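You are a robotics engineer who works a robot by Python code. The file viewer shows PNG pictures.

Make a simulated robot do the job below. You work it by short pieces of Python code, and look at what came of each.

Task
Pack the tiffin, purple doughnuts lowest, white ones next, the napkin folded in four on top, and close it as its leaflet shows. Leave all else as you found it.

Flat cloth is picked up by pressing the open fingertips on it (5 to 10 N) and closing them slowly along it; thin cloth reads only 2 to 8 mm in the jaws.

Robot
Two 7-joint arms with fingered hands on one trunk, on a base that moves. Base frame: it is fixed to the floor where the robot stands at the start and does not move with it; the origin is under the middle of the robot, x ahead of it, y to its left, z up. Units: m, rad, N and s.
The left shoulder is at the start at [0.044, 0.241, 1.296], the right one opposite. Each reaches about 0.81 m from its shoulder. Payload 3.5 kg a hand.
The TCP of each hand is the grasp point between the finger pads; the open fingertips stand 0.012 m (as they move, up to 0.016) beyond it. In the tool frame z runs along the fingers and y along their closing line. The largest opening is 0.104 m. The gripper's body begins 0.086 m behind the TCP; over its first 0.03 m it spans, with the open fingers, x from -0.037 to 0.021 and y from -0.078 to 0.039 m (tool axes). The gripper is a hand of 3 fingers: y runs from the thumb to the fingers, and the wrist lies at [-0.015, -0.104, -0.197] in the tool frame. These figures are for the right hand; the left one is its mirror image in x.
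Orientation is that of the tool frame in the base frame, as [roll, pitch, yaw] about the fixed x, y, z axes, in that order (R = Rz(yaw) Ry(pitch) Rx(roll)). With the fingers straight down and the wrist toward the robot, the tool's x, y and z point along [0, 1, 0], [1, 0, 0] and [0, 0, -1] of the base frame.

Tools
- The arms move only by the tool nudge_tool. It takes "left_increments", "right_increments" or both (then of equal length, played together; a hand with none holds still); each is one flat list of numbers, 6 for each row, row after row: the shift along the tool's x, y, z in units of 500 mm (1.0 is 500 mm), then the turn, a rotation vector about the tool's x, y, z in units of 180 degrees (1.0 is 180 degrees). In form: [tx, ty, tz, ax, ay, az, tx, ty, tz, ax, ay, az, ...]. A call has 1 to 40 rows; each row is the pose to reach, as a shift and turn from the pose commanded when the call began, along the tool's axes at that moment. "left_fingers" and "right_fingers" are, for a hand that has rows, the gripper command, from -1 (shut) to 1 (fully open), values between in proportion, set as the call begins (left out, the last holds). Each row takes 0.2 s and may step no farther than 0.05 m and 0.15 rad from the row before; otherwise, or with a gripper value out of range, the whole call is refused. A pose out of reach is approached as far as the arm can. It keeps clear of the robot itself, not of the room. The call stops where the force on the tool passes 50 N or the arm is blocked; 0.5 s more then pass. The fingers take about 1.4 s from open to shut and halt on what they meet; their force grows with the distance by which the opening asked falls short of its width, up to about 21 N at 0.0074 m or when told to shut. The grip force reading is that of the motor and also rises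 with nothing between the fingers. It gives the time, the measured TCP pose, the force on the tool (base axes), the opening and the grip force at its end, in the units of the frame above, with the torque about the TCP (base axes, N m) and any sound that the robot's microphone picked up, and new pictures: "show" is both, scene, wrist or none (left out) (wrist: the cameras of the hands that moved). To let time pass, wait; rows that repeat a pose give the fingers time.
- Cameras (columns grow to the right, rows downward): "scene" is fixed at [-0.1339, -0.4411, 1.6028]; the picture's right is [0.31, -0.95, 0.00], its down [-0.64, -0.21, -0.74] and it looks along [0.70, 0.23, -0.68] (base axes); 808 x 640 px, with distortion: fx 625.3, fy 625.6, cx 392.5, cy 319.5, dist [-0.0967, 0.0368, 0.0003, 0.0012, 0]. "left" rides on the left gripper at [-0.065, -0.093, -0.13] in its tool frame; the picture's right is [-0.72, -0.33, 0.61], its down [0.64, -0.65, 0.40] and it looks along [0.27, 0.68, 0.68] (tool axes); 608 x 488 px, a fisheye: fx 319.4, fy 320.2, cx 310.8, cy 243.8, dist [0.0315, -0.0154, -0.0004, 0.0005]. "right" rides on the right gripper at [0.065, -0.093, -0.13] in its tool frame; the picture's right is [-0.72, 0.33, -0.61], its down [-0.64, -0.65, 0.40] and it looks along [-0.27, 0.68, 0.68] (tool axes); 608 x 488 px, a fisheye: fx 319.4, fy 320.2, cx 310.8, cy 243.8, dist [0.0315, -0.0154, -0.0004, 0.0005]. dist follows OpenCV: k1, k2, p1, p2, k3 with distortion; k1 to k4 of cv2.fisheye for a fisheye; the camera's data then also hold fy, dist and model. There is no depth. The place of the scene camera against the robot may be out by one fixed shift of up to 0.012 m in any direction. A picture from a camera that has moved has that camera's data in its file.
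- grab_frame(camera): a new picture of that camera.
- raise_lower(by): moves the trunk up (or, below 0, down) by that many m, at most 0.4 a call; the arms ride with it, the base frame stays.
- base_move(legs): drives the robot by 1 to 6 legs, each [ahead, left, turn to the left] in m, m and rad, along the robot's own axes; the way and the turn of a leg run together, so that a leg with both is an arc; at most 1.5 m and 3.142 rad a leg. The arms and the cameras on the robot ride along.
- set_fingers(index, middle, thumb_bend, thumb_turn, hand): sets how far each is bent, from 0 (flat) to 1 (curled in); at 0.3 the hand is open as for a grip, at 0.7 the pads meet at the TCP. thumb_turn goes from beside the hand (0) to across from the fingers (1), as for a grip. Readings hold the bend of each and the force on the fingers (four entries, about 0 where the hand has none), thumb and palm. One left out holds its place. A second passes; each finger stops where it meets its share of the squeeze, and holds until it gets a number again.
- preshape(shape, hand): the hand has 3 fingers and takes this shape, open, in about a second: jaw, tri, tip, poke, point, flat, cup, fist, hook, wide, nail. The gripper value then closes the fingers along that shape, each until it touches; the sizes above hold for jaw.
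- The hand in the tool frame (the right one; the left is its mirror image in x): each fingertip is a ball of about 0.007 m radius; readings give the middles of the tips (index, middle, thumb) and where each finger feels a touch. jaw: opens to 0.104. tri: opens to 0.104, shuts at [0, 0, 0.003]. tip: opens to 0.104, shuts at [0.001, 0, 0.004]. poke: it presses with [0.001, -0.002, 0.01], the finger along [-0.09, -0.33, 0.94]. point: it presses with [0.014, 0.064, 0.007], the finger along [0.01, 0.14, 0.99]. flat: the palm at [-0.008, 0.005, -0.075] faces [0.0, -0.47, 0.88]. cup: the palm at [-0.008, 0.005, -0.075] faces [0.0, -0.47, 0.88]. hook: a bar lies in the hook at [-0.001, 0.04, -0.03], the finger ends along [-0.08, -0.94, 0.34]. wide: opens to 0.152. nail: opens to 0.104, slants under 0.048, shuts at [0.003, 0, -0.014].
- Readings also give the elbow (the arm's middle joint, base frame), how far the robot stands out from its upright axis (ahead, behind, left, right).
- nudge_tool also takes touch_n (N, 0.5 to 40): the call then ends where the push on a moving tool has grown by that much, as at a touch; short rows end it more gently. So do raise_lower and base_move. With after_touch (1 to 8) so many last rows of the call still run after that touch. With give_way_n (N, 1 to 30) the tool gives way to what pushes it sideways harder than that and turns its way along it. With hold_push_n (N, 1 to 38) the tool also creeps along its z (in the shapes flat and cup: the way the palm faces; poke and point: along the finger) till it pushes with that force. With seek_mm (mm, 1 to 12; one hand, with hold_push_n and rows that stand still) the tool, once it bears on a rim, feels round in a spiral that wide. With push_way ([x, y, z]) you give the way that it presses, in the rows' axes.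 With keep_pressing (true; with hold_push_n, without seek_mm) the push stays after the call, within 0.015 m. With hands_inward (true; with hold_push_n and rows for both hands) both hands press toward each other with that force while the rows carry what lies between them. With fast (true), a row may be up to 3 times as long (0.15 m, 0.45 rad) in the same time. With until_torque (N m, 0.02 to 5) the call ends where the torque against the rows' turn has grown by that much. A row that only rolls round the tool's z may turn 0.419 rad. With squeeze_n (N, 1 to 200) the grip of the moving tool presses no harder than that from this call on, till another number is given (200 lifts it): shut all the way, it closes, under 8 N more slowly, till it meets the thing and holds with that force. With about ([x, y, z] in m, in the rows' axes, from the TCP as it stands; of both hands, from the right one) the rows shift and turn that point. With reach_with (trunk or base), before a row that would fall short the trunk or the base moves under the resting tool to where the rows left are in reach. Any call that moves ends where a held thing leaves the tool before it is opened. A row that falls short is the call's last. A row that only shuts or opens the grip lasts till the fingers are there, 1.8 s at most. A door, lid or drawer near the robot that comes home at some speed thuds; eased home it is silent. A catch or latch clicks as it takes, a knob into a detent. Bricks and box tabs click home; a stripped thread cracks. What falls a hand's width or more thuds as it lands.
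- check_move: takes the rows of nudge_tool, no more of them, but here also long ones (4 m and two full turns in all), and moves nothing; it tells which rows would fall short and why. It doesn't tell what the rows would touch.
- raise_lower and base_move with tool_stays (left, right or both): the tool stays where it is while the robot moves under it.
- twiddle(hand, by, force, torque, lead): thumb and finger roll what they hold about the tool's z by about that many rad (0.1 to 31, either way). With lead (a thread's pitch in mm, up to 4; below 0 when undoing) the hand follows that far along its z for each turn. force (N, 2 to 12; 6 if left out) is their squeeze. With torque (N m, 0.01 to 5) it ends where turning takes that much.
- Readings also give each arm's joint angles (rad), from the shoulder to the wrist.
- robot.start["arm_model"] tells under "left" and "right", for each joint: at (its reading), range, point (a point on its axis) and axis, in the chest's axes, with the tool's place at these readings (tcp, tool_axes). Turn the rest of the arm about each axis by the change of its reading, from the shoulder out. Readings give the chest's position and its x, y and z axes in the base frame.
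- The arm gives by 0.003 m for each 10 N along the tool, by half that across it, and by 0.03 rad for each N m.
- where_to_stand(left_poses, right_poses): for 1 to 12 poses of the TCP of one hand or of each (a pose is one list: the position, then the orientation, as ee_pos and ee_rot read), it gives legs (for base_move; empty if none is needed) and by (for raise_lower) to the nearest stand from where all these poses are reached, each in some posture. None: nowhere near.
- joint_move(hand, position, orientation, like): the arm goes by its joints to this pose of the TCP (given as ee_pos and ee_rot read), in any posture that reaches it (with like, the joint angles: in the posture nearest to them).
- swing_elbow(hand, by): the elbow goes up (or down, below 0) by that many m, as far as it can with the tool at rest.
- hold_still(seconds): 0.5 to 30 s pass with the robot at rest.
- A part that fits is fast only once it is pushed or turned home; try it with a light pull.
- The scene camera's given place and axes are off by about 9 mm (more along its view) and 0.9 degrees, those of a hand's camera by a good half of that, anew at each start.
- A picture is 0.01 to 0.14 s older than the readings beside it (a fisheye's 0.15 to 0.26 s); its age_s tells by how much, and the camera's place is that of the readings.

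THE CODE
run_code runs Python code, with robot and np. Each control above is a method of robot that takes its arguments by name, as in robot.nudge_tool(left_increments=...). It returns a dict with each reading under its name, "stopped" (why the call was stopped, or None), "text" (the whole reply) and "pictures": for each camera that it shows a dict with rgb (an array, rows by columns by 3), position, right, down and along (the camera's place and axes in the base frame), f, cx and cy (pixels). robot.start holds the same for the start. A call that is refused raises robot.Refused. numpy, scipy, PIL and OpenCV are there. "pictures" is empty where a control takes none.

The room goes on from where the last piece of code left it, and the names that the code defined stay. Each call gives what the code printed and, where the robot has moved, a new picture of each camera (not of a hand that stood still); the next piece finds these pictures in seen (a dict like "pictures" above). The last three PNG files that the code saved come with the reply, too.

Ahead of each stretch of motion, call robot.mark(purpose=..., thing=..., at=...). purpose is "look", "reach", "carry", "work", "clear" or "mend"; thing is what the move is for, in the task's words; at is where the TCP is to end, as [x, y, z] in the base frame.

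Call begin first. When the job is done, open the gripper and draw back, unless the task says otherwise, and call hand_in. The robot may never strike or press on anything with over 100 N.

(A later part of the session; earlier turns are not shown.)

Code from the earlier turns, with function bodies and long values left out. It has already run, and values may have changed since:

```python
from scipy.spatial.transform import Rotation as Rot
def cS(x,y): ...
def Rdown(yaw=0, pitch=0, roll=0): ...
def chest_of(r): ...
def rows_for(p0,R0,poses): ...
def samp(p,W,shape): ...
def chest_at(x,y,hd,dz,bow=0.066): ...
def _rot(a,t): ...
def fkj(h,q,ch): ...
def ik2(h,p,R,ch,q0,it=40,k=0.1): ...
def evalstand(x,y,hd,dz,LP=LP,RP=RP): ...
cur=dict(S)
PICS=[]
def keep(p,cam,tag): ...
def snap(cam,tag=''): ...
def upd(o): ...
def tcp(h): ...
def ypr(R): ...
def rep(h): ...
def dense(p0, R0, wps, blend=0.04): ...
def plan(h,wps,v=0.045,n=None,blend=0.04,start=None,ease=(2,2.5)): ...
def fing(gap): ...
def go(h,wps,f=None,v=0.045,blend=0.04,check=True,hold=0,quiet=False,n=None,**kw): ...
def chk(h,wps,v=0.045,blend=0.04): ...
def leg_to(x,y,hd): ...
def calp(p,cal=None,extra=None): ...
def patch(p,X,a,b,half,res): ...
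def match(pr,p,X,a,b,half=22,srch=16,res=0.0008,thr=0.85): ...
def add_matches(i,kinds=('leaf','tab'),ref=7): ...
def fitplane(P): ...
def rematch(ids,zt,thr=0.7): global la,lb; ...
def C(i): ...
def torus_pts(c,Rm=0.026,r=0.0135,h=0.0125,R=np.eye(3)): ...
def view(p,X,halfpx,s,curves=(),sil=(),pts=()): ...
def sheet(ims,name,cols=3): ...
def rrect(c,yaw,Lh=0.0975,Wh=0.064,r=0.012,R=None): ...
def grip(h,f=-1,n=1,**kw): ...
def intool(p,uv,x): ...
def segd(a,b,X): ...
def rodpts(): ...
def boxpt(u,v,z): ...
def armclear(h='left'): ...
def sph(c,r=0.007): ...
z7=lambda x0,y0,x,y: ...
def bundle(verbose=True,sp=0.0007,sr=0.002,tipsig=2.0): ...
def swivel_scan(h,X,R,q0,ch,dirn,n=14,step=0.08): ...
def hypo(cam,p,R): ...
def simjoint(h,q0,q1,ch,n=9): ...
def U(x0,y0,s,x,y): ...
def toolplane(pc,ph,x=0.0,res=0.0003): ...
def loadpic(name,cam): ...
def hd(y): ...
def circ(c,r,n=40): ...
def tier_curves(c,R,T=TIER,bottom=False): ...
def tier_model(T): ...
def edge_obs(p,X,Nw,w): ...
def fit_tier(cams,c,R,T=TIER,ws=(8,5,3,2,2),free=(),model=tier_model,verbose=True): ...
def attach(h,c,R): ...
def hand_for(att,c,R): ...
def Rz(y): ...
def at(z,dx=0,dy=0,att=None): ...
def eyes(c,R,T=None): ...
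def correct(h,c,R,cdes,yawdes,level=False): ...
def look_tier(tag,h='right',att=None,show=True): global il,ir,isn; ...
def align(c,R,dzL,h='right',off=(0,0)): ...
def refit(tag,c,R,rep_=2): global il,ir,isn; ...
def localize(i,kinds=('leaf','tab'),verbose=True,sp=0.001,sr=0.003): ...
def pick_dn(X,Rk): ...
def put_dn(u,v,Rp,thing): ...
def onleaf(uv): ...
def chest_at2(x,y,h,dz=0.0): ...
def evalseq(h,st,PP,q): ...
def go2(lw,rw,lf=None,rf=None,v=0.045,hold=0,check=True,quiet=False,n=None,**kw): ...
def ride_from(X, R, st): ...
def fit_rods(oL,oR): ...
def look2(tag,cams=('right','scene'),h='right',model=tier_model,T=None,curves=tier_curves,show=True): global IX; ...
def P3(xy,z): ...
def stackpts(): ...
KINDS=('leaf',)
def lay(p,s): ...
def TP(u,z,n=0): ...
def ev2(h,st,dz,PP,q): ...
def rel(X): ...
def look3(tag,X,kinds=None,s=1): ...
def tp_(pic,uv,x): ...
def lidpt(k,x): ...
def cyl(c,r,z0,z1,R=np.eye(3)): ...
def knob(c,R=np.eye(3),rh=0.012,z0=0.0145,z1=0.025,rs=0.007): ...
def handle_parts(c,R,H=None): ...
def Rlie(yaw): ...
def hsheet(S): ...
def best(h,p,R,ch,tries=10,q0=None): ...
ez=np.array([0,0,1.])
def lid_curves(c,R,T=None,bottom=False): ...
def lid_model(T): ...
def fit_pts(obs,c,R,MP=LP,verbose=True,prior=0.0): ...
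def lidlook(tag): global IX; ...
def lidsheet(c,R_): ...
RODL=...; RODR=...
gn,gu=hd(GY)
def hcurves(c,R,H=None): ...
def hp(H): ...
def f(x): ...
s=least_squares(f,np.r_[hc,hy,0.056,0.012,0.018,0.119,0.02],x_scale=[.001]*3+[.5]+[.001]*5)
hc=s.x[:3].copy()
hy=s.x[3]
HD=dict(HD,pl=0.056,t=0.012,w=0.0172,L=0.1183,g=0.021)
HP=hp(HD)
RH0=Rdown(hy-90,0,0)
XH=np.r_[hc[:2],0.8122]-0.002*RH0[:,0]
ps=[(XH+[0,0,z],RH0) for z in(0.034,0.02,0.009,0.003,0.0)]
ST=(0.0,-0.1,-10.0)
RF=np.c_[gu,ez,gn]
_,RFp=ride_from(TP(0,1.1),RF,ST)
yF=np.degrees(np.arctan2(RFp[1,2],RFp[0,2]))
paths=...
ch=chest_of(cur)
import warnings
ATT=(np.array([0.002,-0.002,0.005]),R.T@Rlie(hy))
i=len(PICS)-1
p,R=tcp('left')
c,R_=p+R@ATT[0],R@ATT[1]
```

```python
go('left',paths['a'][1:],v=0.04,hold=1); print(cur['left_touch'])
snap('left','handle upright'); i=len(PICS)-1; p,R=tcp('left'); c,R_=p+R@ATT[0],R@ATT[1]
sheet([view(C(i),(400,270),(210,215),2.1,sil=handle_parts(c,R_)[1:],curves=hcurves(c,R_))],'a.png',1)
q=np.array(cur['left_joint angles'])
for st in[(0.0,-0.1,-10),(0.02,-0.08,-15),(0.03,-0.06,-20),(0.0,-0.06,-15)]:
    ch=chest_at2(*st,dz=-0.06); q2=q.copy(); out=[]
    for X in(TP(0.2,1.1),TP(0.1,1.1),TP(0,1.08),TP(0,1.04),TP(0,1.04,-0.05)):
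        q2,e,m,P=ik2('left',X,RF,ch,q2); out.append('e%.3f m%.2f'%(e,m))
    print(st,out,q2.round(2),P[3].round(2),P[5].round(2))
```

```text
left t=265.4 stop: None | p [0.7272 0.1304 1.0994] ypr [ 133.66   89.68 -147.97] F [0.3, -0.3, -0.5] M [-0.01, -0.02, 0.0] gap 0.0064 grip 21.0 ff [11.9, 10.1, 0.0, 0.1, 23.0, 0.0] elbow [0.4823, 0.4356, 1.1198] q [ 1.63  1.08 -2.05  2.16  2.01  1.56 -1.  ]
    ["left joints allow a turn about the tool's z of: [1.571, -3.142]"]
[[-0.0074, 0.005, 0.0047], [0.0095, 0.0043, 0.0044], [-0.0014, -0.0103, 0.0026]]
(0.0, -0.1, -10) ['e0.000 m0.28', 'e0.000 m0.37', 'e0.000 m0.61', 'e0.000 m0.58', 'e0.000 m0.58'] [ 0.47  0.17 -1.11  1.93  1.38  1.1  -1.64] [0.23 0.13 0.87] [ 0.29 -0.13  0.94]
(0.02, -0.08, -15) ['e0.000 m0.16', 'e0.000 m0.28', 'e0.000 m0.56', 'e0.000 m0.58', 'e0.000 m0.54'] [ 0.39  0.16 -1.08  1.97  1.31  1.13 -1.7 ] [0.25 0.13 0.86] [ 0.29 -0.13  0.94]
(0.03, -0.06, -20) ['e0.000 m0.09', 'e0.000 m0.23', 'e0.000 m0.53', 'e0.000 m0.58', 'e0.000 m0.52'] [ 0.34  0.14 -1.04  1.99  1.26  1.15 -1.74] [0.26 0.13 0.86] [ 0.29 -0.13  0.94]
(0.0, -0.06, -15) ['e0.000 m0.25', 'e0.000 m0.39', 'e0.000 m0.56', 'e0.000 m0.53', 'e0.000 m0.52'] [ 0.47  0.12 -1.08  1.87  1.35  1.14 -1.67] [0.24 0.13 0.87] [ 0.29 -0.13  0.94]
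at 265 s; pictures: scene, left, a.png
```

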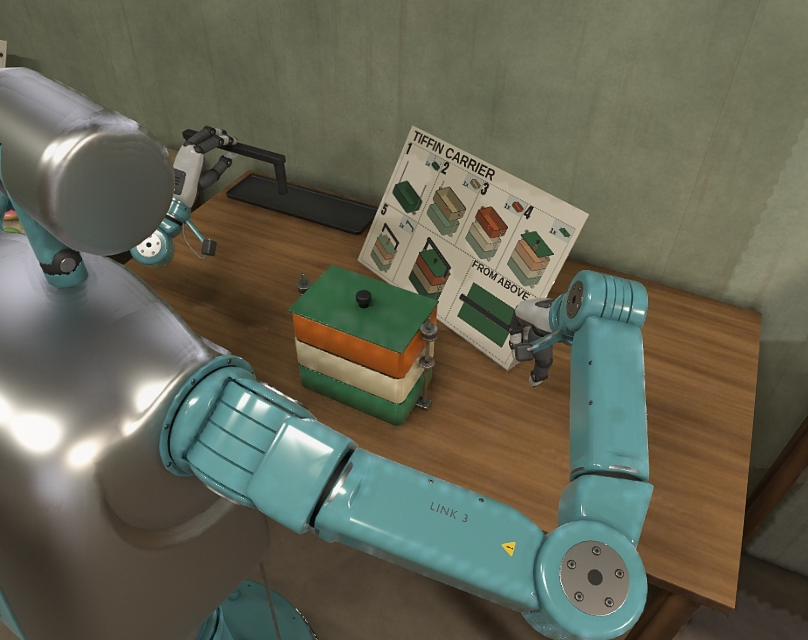

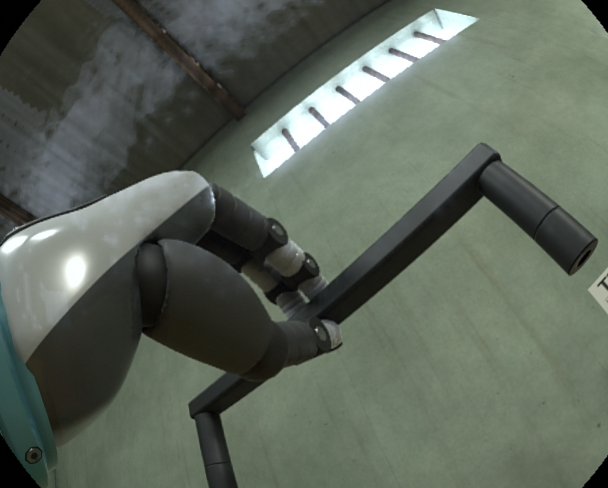

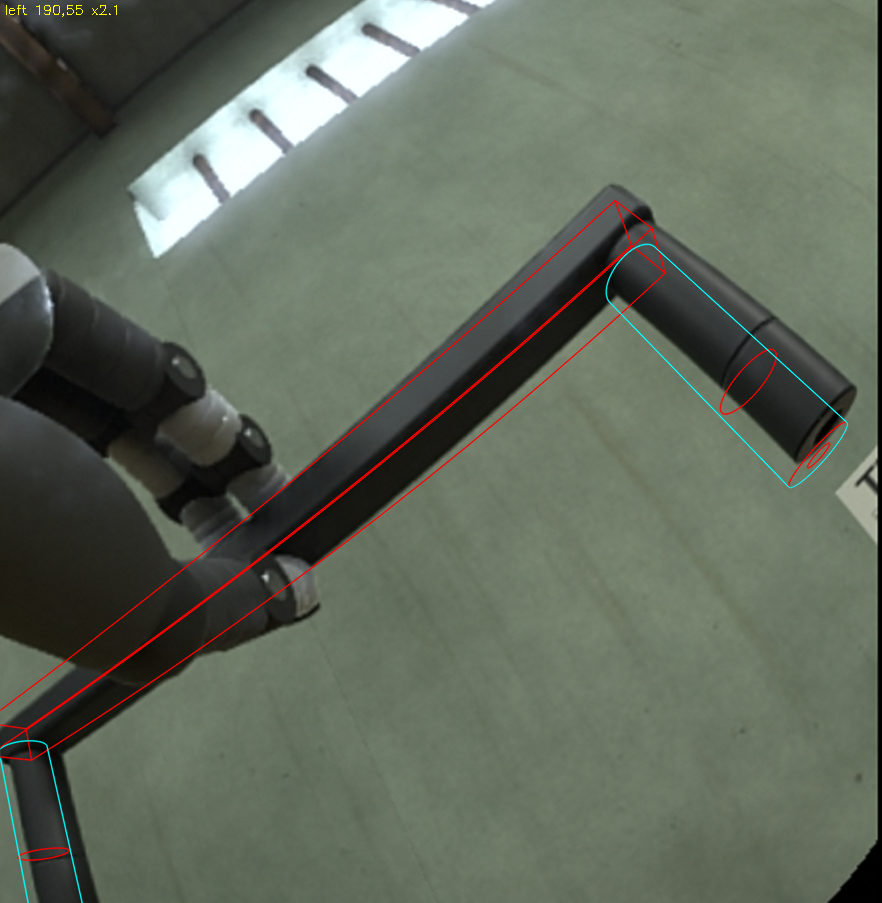

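```python
upd(robot.base_move(legs=[leg_to(*ST)],tool_stays='right')); rep('left'); rep('right'); print(cur['robot x, y, heading'],cur['chest position'])
snap('left','handle base'); i=len(PICS)-1; localize(i,kinds=KINDS); p,R=tcp('left'); c,R_=p+R@ATT[0],R@ATT[1]
snap('scene','handle base')
sheet([view(C(i),(535,215),(75,80),5.7),view(C(i),(225,440),(48,48),9.5),view(C(i+1),c-[0,0,0.03],(90,60),5)],'a.png',2)
```

```text
left t=269.4 stop: None | p [0.5971 0.0634 1.1001] ypr [ 132.18   89.72 -141.68] F [0.8, 0.0, 0.1] M [0.01, -0.02, 0.01] gap 0.0063 grip 20.5 ff [12.7, 8.6, 0.1, 0.0, 21.9, 0.0] elbow [0.3257, 0.3419, 1.1234] q [ 1.63  1.08 -2.05  2.16  2.01  1.56 -1.  ]
right t=269.4 stop: None | p [ 0.4771 -0.4513  0.9839] ypr [30.15  0.55 -0.29] F [0.0, 0.8, 0.6] M [0.02, 0.0, -0.01] gap 0.0355 grip 0.0 ff [0.0, 0.0, 0.0, 0.1, 0.0, 0.1] elbow [0.1629, -0.6067, 1.0495] q [ 1.05  0.92 -0.53  1.87  1.3  -1.44 -0.04]
[-0.0005, -0.0994, -0.175] [0.0615, -0.1096, 1.1571]
localize 181 few 1
at 269 s; pictures: scene, left, a.png
```

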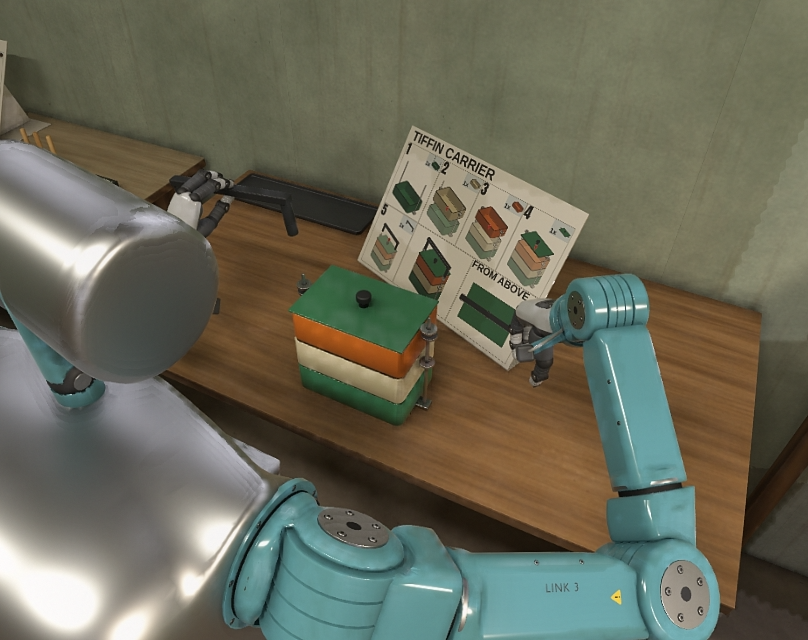

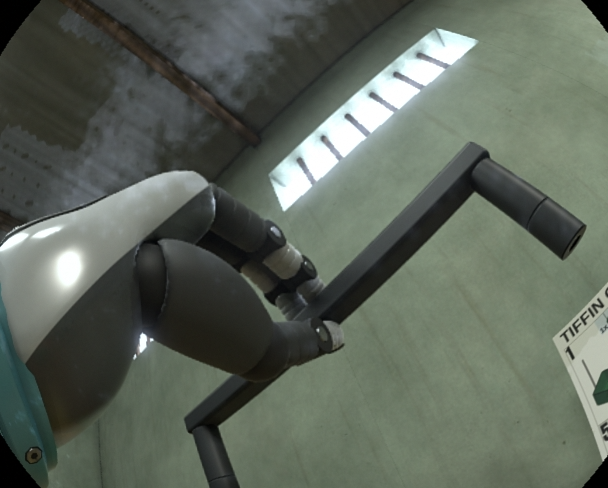

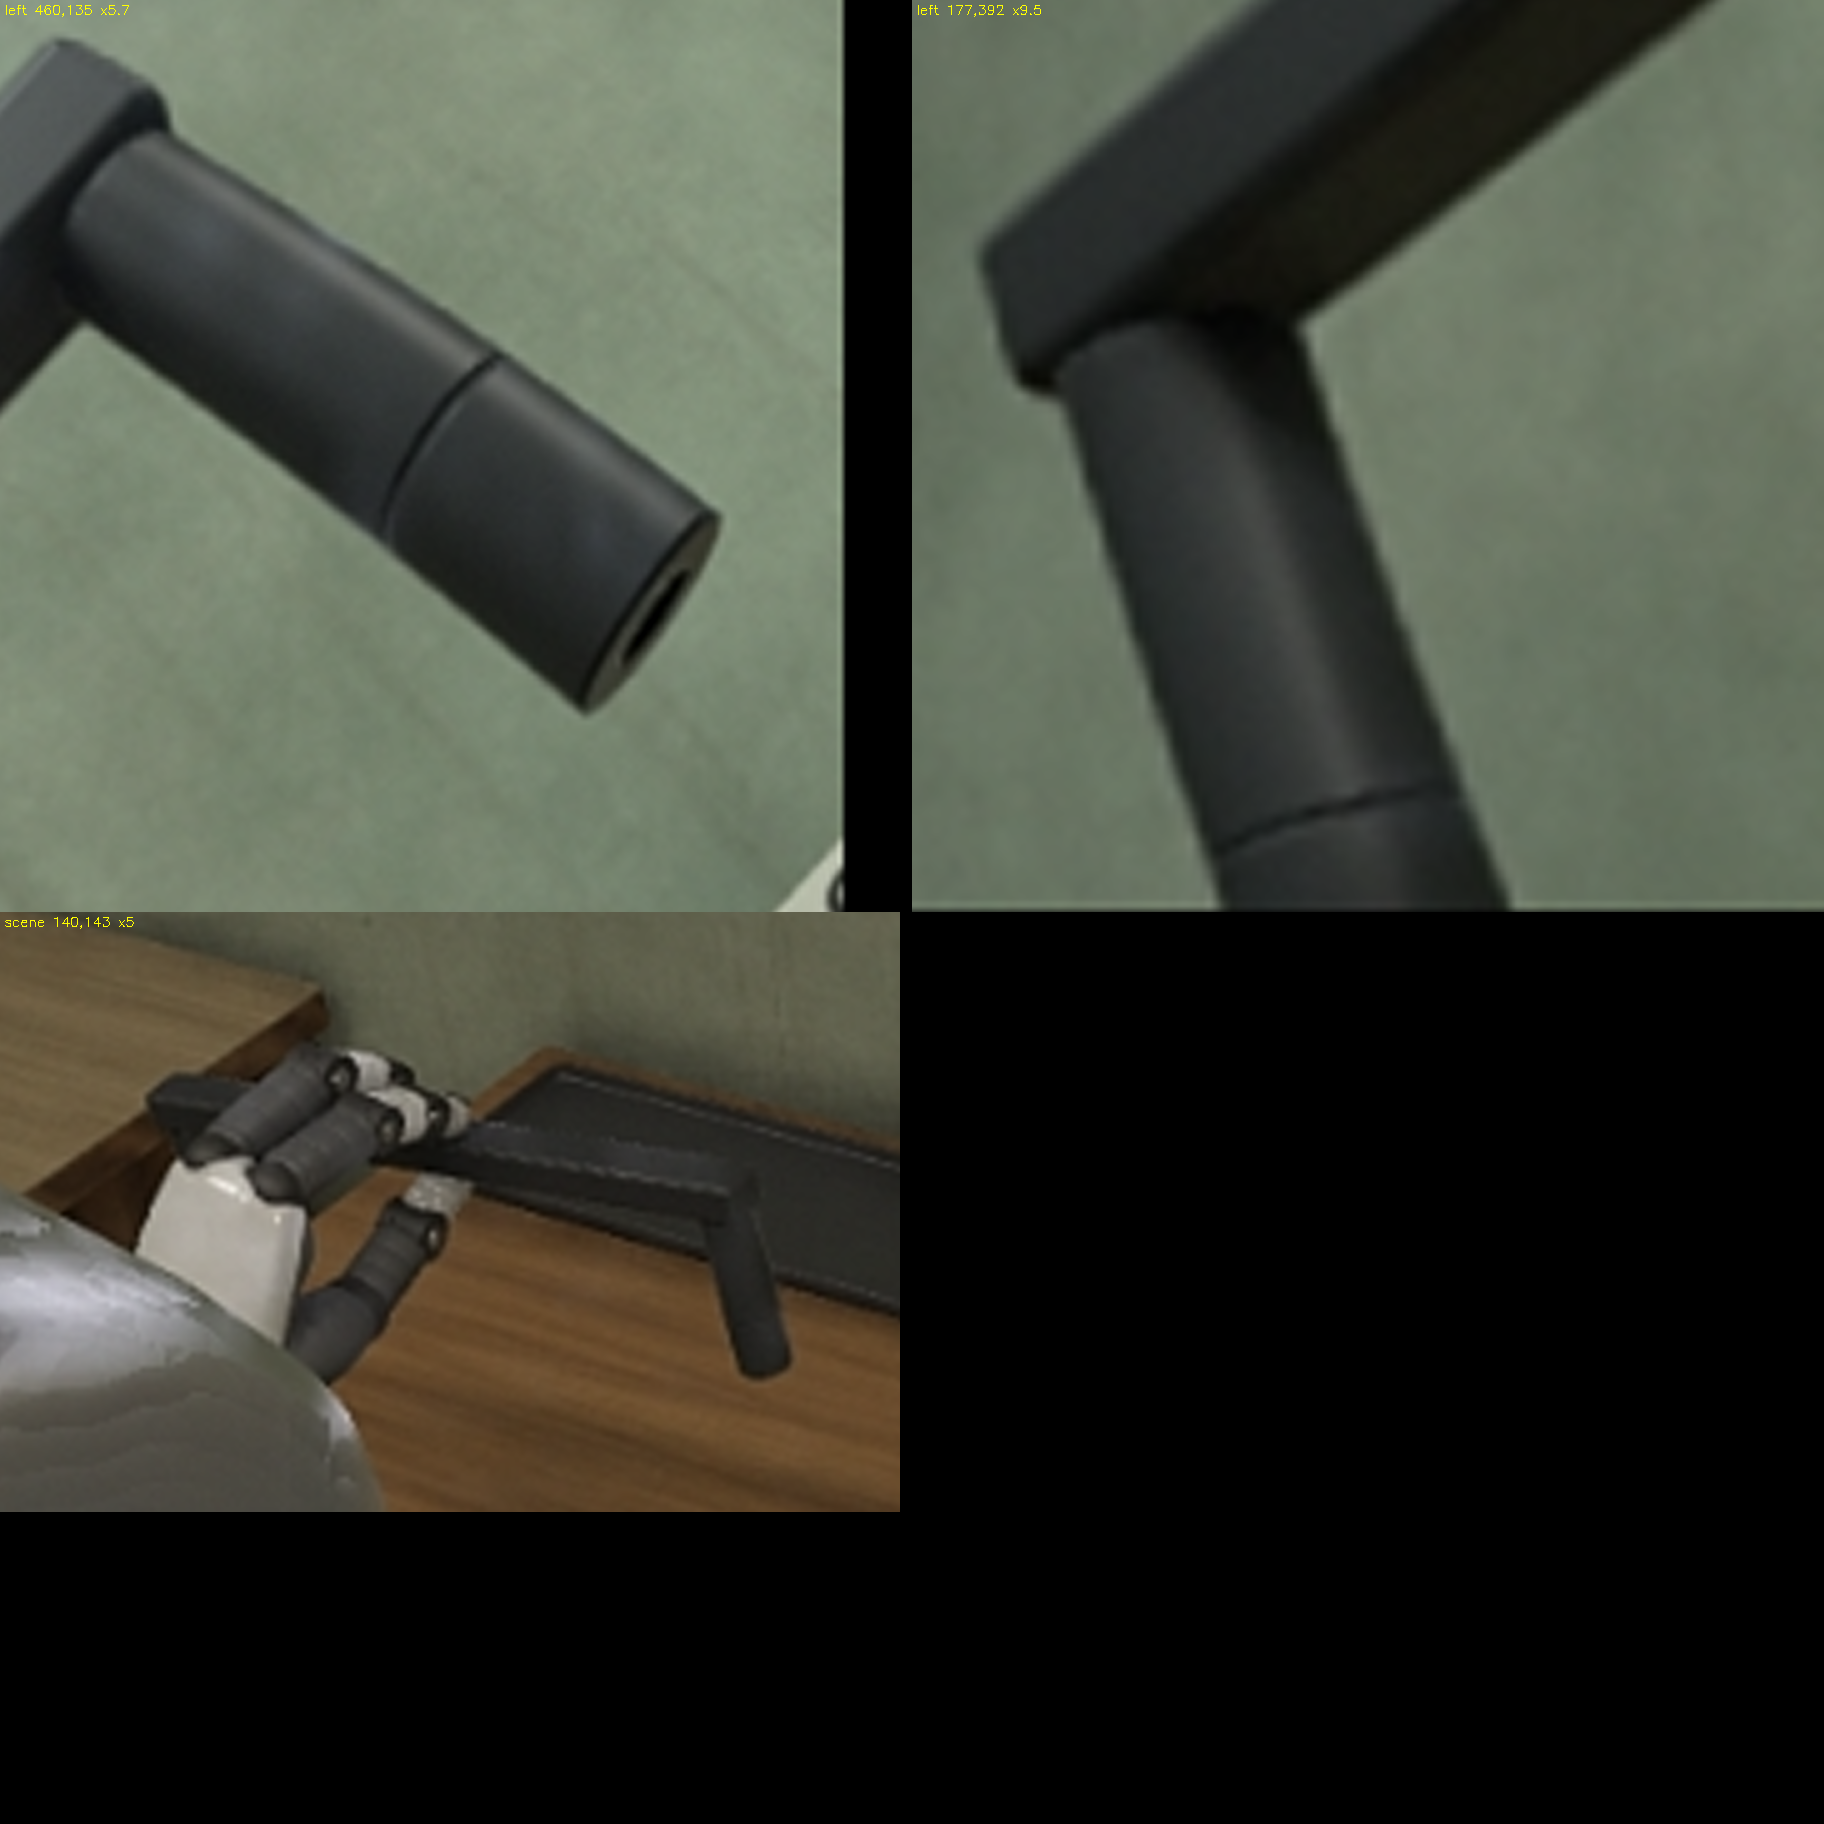

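```python
L_,S_=C(181),C(182); p,R=tcp('left')
ob=[(L_,'SR',U(460,135,5.7,654,613)),(L_,'GR',U(460,135,5.7,443,445)),(L_,'TnR',U(460,135,5.7,60,36)),(L_,'BnR',U(460,135,5.7,158,88)),(L_,'TnL',U(177,392,9.5,66,252)),(L_,'BnL',U(177,392,9.5,106,385)),(L_,'GL',U(177,392,9.5,429,827))]
c1,R1=fit_pts(ob,p+R@ATT[0],R@ATT[1],HP); print(attach('left',c1,R1)[0])
c1,R1=fit_pts(ob+[(S_,'SR',U(140,143,5,766,448)),(S_,'TnL',U(140,143,5,146,185))],c1,R1,HP); A1=attach('left',c1,R1); print(A1[0],np.degrees(Rot.from_matrix(A1[1]@ATT[1].T).as_rotvec()).round(1))
L0=C(180); ob0=[(L0,k,U(190,55,2.1,a,b)) for k,a,b in[('SR',826,424),('GR',748,351),('TnR',612,183),('BnR',650,208),('GL',58,857)]]+[(L0,'TnL',(189,404.5)),(L0,'BnL',(192,417))]
c0,R0=fit_pts(ob0,L0['tp']+L0['tR']@ATT[0],L0['tR']@ATT[1],HP); print(L0['tR'].T@(c0-L0['tp']),np.degrees(Rot.from_matrix(L0['tR'].T@R0@ATT[1].T).as_rotvec()).round(1))
print(cur['left_fingertips'],cur['left_touch'])
```

```text
fit [0.6008 0.0618 1.0956] [-8.08 -2.5  -6.82] [-0.1 -0.2 -0.   0.1 -0.5 -0.6  0.7  0.7  0.2 -0.5  0.2  1.4 -0.5 -0.8]
[-0.0009 -0.0045  0.0039]
fit [0.6008 0.062  1.0956] [-8.23 -2.29 -6.74] [-0.  -0.1 -0.   0.1 -0.6 -0.7  0.6  0.7  0.3 -0.6  0.3  1.3 -0.6 -0.9  0.1 -0.   0.2  0.6]
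[-0.0008 -0.0046  0.0038] [-2.2  1.3 -6.5]
fit [0.733  0.1281 1.0969] [-15.84   1.27  -1.8 ] [ 0.2 -0.3  0.6  0.3 -0.3  0.2 -0.6 -0.   0.4  0.5  0.2 -2.  -0.5  1.1]
[-0.0008 -0.0025  0.0062] [ 1.5 -1.4 -1.5]
[[-0.0068, 0.0081, 0.0038], [0.0096, 0.007, 0.0028], [-0.0018, -0.0145, 0.0027]] [[-0.0074, 0.0036, 0.0038], [0.0098, 0.003, 0.0024], [-0.0011, -0.0102, 0.0035]]
at 269 s; pictures: none, as the robot has not moved
```

```python
ATT=A1; X,Rh=at(1.082); print(X,np.degrees(Rot.from_matrix(RF.T@Rh).as_rotvec()))
p,R=tcp('left')
go('left',[(X+0.16*gu+[0,0,0.016],Rh,0.06),(X+0.02*gu+[0,0,0.012],Rh,0.015),(X,Rh)],v=0.035,hold=1); print(cur['left_touch'])
def hlook(tag):
    global IX
    for c in('left','right','scene'): snap(c,tag)
    n0=len(PICS)-3; IX=[n0,n0+1,n0+2]
    for i in IX[:2]: localize(i,kinds=KINDS)
    p,R=tcp('left'); c,R_=p+R@ATT[0],R@ATT[1]; return c,R_
def socks(c,R): return [c+R@np.array(HP[k]) for k in('SL','SR')]
def hsheet(c,R_,draw=True):
    L_,Rr,S_=[C(i) for i in IX]; e=socks(c,R_); kw=dict(sil=handle_parts(c,R_)[1:],curves=hcurves(c,R_)) if draw else {}
    sheet([view(L_,(225,440),(50,50),6,pts=[RODL],**kw),view(L_,(533,235),(75,75),4,pts=[RODR],**kw),view(Rr,e[1]+[0,0,0.003],(40,40),7.5,pts=[RODR],**kw),view(S_,e[0]+[0,0,0.015],(30,30),10,pts=[RODL],**kw),view(S_,e[1]+[0,0,0.015],(30,30),10,pts=[RODR],**kw),view(S_,c-[0,0,0.04],(100,100),3,**kw)],'a.png',3)
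    print('sock-rod (u,n,z)',[np.array([(a-r)@gu,(a-r)@gn,(a-r)[2]]).round(4) for a,r in zip(e,(RODL,RODR))])
c2,R2=hlook('handle hover'); hsheet(c2,R2)
```

```text
[ 0.5283 -0.1889  1.0868] [ 2.1492 -1.1435  6.5422]
left t=272.1 stop: None | p [ 0.5281 -0.1896  1.0869] ypr [-82.84  83.33  72.47] F [-1.1, -0.3, -0.9] M [-0.02, -0.04, -0.01] gap 0.0052 grip 21.0 ff [11.2, 10.2, 0.0, 0.1, 22.0, 0.1] elbow [0.4021, 0.1398, 1.0386] q [ 1.36  0.31 -1.75  1.98  2.08  1.7  -1.65]
    ["left joints allow a turn about the tool's z of: [1.222, -1.92]"]
[[-0.0072, 0.0047, 0.0042], [0.0129, 0.0007, 0.003], [-0.0004, -0.0107, 0.003]]
localize 183 left 30 med 0.08 [-0.0002  0.0002 -0.0002 -0.0021  0.0021  0.0009]
localize 184 right 80 med 0.11 [ 0.0012  0.0003  0.0004 -0.0024 -0.0032 -0.0032]
sock-rod (u,n,z) [array([-0.0008, -0.0002,  0.0224]), array([-0.0008,  0.0006,  0.023 ])]
at 272 s; pictures: scene, left, a.png
```

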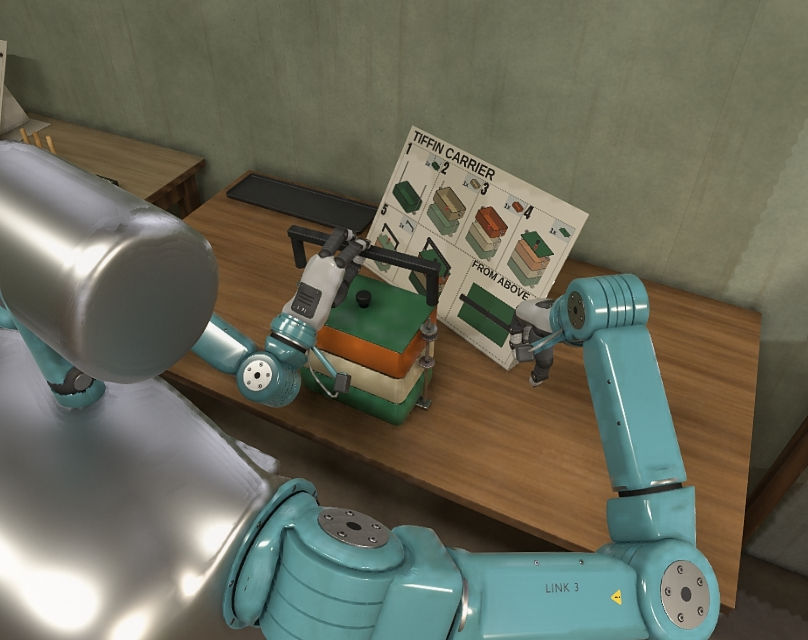

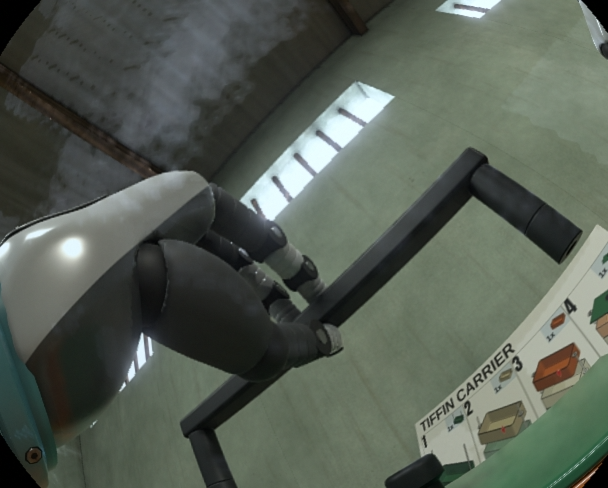

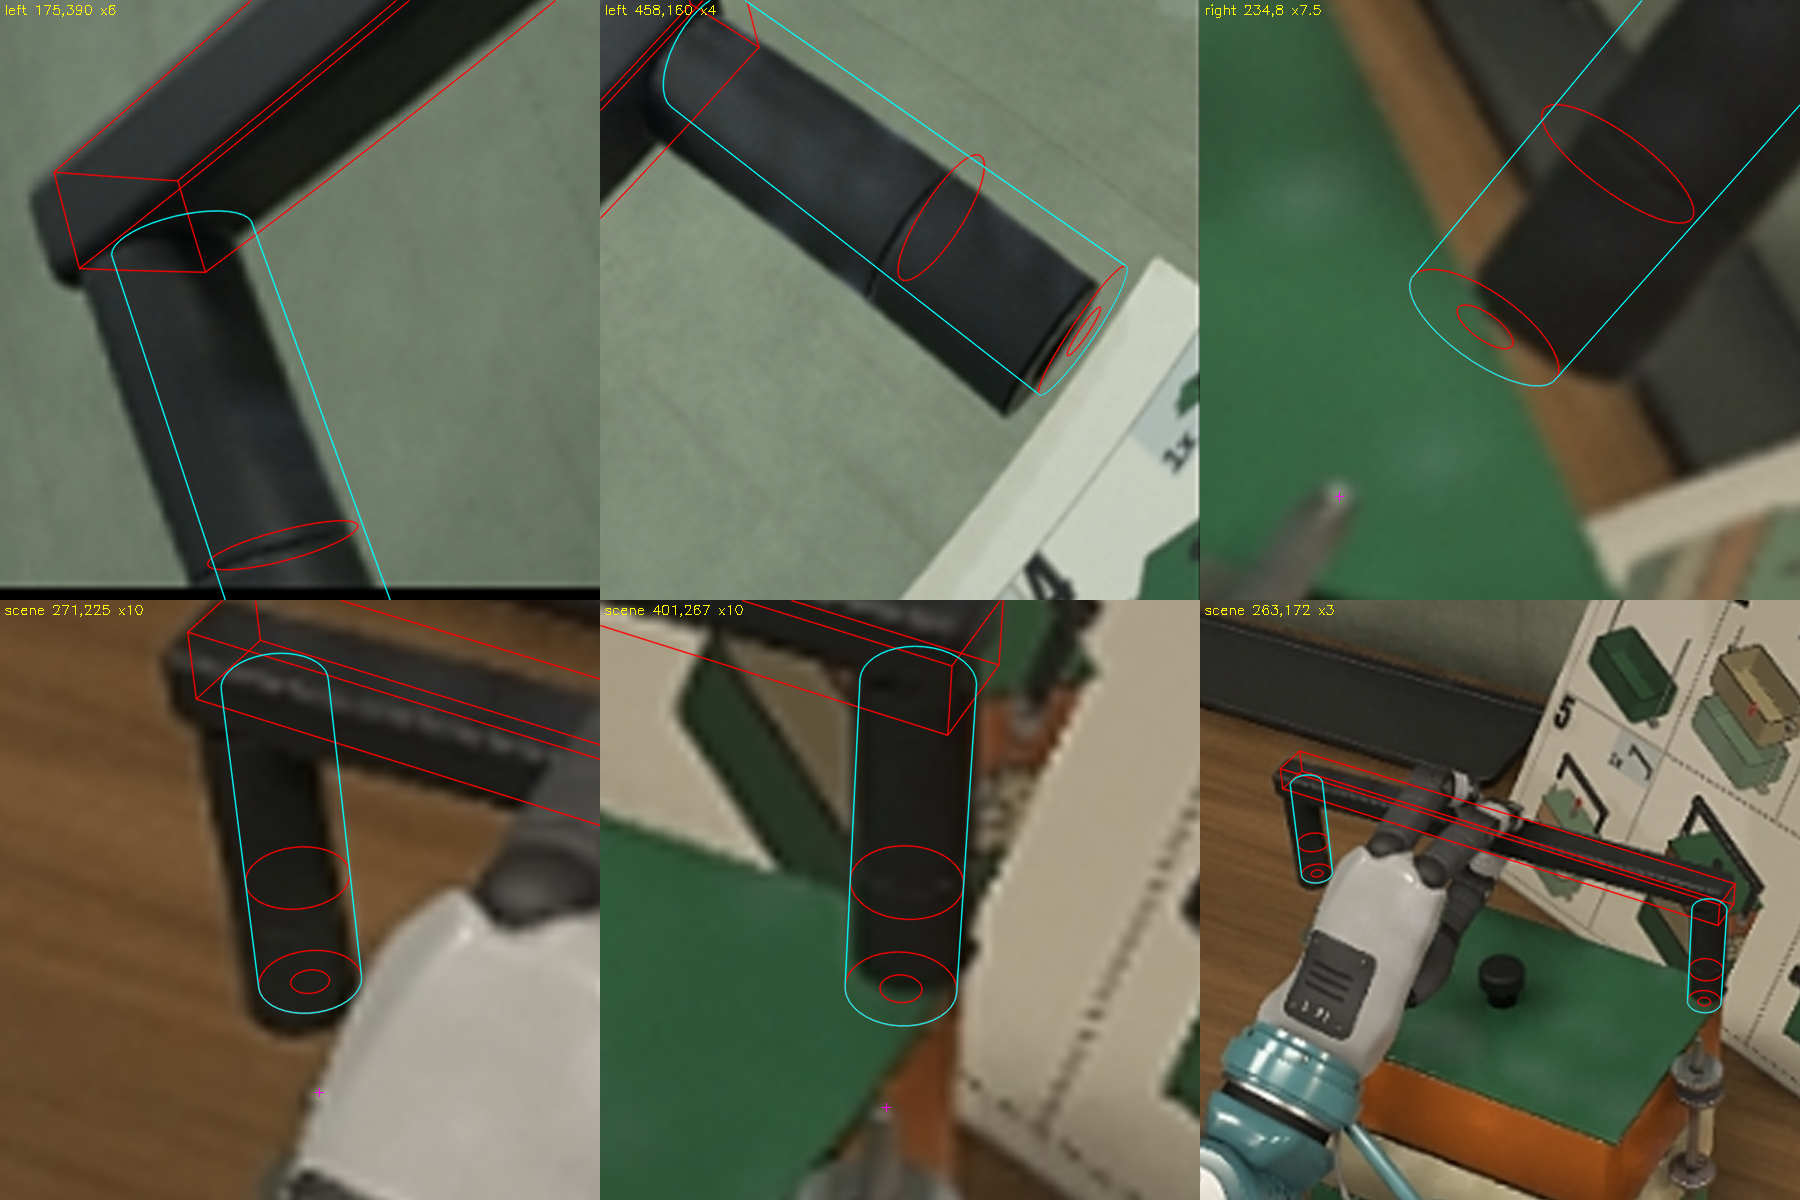

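```python
L_,Rr,S_=[C(i) for i in IX]
ob=[(L_,'TnL',U(175,390,6,29,195)),(L_,'BnL',U(175,390,6,58,280)),(L_,'GL',U(175,390,6,271,558)),(L_,'SR',U(458,160,4,452,350)),(L_,'GR',U(458,160,4,313,238)),(L_,'TnR',(468,147)),(Rr,'SR',U(234,8,7.5,350,325)),(S_,'SL',U(271,225,10,302,404)),(S_,'TnL',U(271,225,10,162,57)),(S_,'SR',U(401,267,10,312,355))]
c3,R3=fit_pts(ob,c2,R2,HP); A2=attach('left',c3,R3); print(A2[0],np.degrees(Rot.from_matrix(A2[1]@A1[1].T).as_rotvec()).round(1))
print(cur['left_fingertips'],cur['left_bend'])
hsheet(c3,R3)
sheet([view(C(k),(290,290),(60,60),5) for k in(178,180,181,183)]+[view(C(185),c3,(30,30),10),view(C(182),(215,185),(30,30),10)],'b.png',3)
```

```text
fit [ 0.5333 -0.1885  1.0825] [-7.33 -1.53 -1.23] [-0.  -0.2 -0.1  1.7 -0.7 -0.2  0.5 -0.  -0.6 -0.5  1.4 -0.   0.1 -0.9  0.  -1.3  0.5 -0.8 -0.  -0.8]
[ 0.0015 -0.0044  0.0051] [-1.2  2.  -1.1]
[[-0.0068, 0.0081, 0.0038], [0.014, 0.0048, 0.002], [-0.0013, -0.0158, 0.0046]] [0.7, 0.71, 0.65, 1.0]
sock-rod (u,n,z) [array([ 0.0002, -0.001 ,  0.0207]), array([0.0004, 0.0069, 0.0254])]
at 272 s; pictures: a.png, b.png
```

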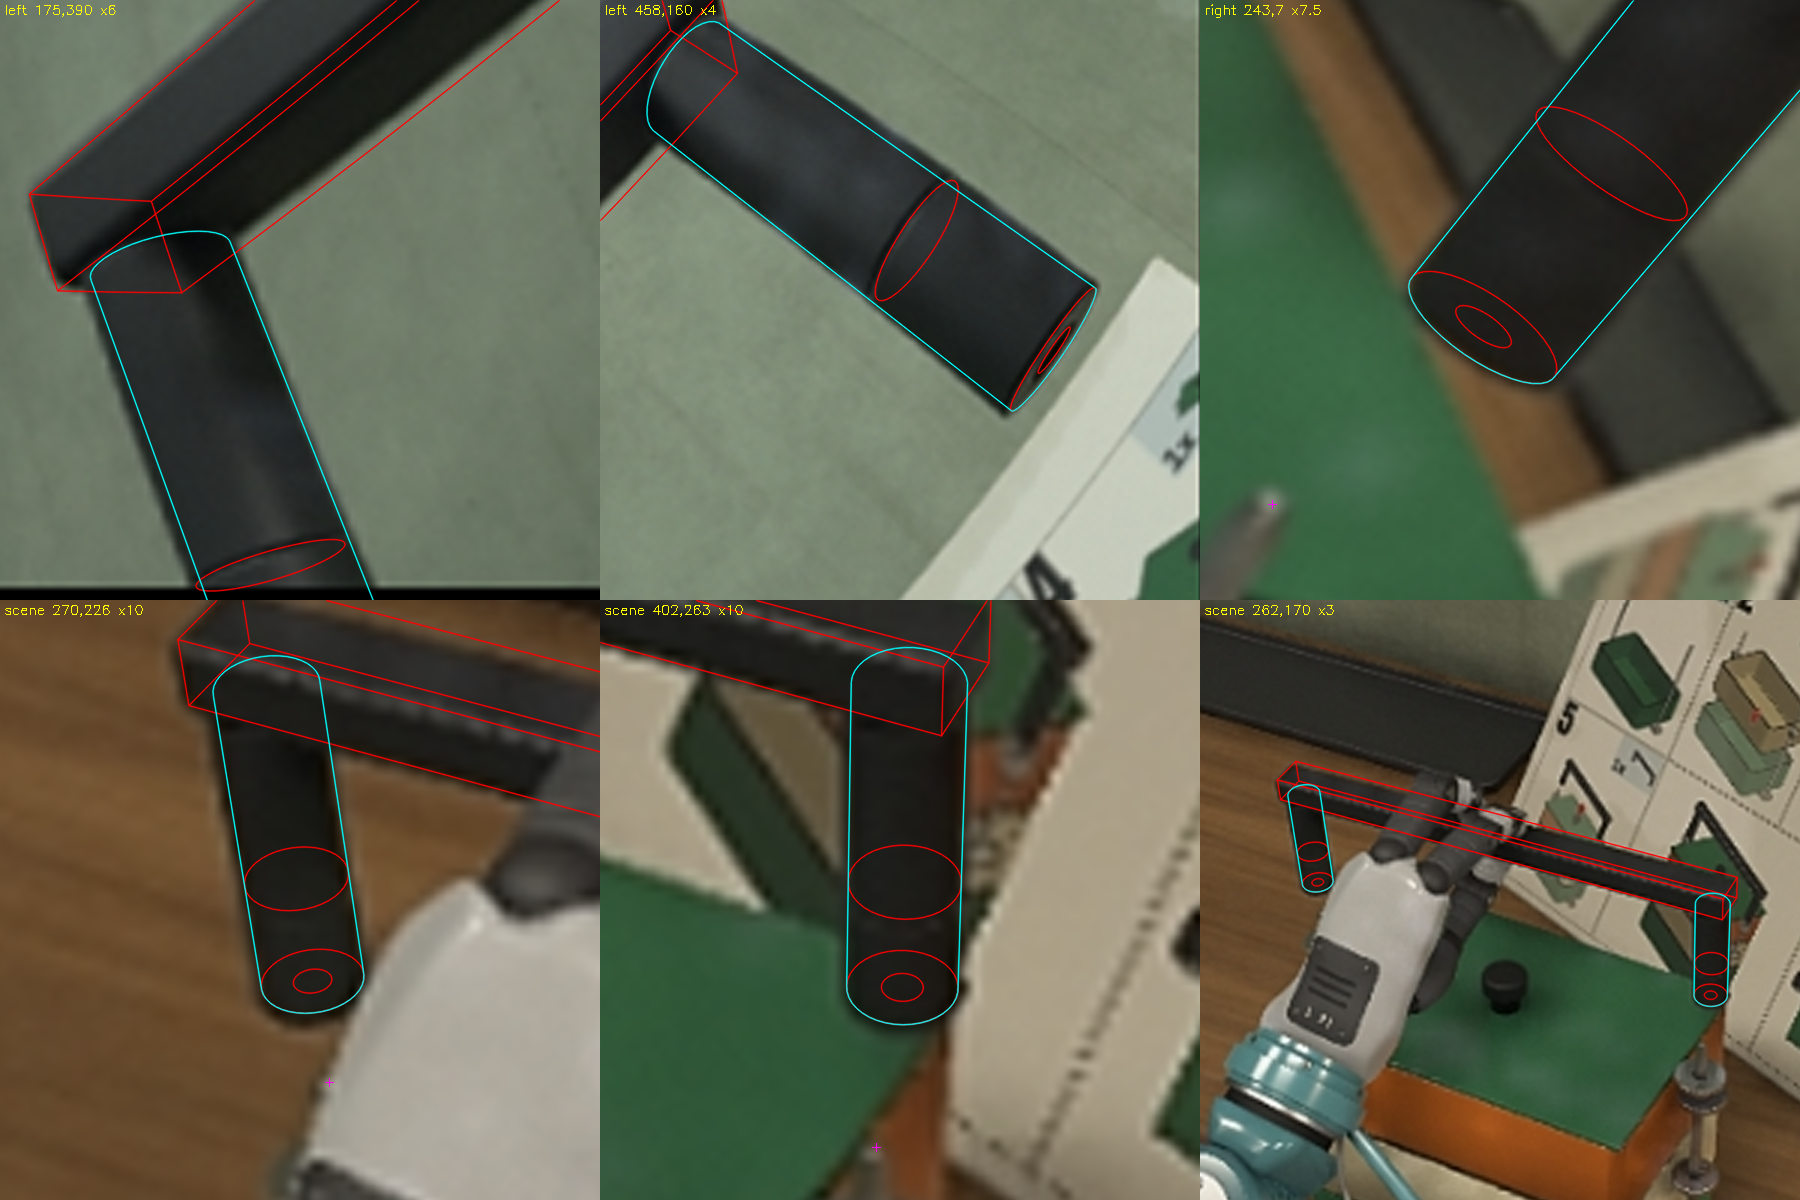

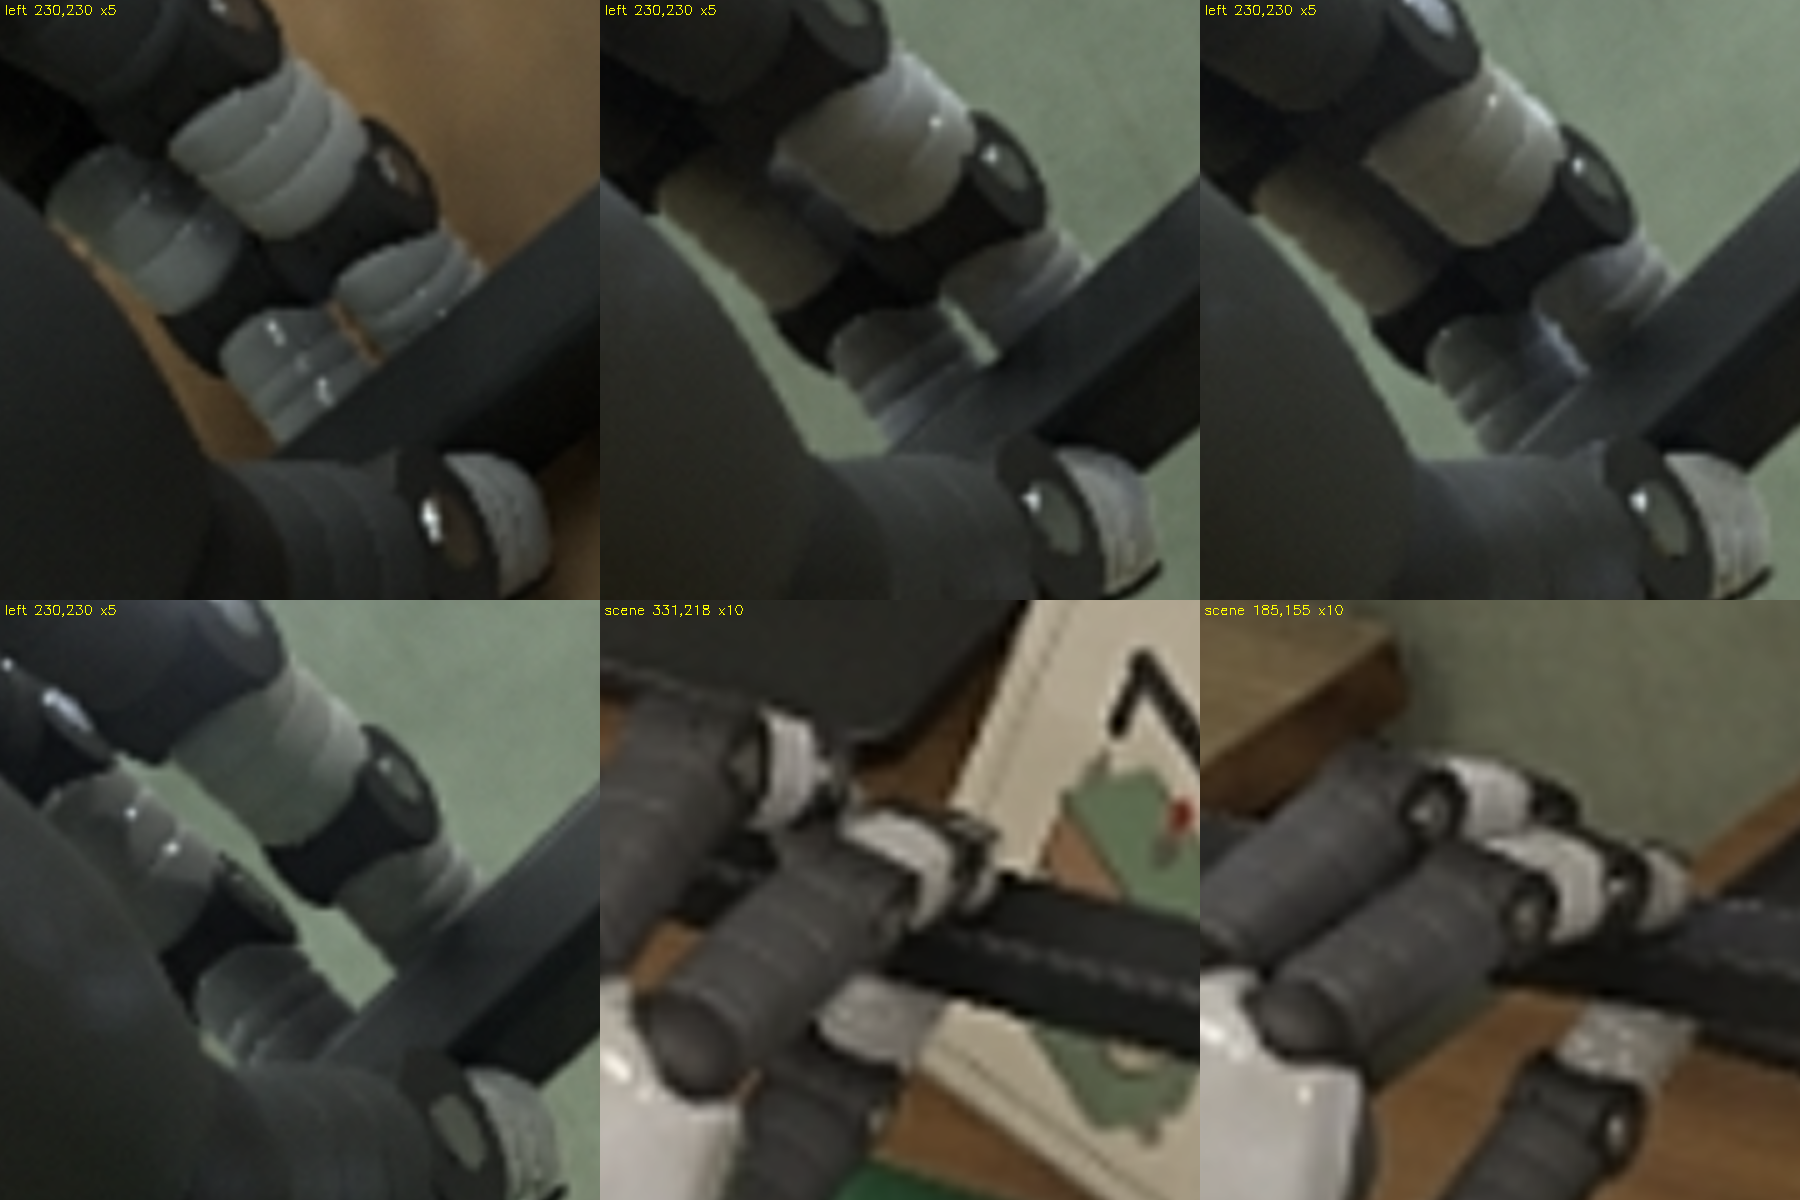

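```python
ATT=A2; X,Rh=at(1.068); robot.mark(purpose='work',thing='handle onto the rods',at=list(TP(0,1.045)))
go('left',[(X,Rh)],n=4,hold=1,squeeze_n=13); print(cur['left_touch'],cur['left_fingertips'])
c4,R4=hlook('handle low'); hsheet(c4,R4)
```

```text
left t=273.5 stop: None | p [ 0.527  -0.1915  1.0718] ypr [-77.81  81.46  65.06] F [0.2, 0.9, -1.6] M [0.01, 0.0, 0.01] gap 0.0069 grip 13.5 ff [5.7, 7.4, 0.0, 0.0, 13.6, 0.1] elbow [0.4012, 0.1492, 1.0334] q [ 1.35  0.33 -1.77  1.99  2.09  1.66 -1.63]
    ["left joints allow a turn about the tool's z of: [1.396, -2.094]"]
[[-0.0048, 0.0029, 0.0034], [0.011, 0.0041, 0.0047], [0.0026, -0.0102, 0.0026]] [[-0.0063, 0.0086, 0.0028], [0.0106, 0.0084, 0.0034], [0.0017, -0.0148, 0.0025]]
localize 186 left 29 med 0.09 [-0.     -0.0002  0.0003 -0.0014  0.0004 -0.0007]
localize 187 right 78 med 0.11 [ 0.0012  0.0002  0.0004 -0.0022 -0.003  -0.0033]
sock-rod (u,n,z) [array([-0.0003,  0.001 ,  0.0083]), array([-0.0003,  0.    ,  0.0074])]
at 274 s; pictures: scene, left, a.png
```

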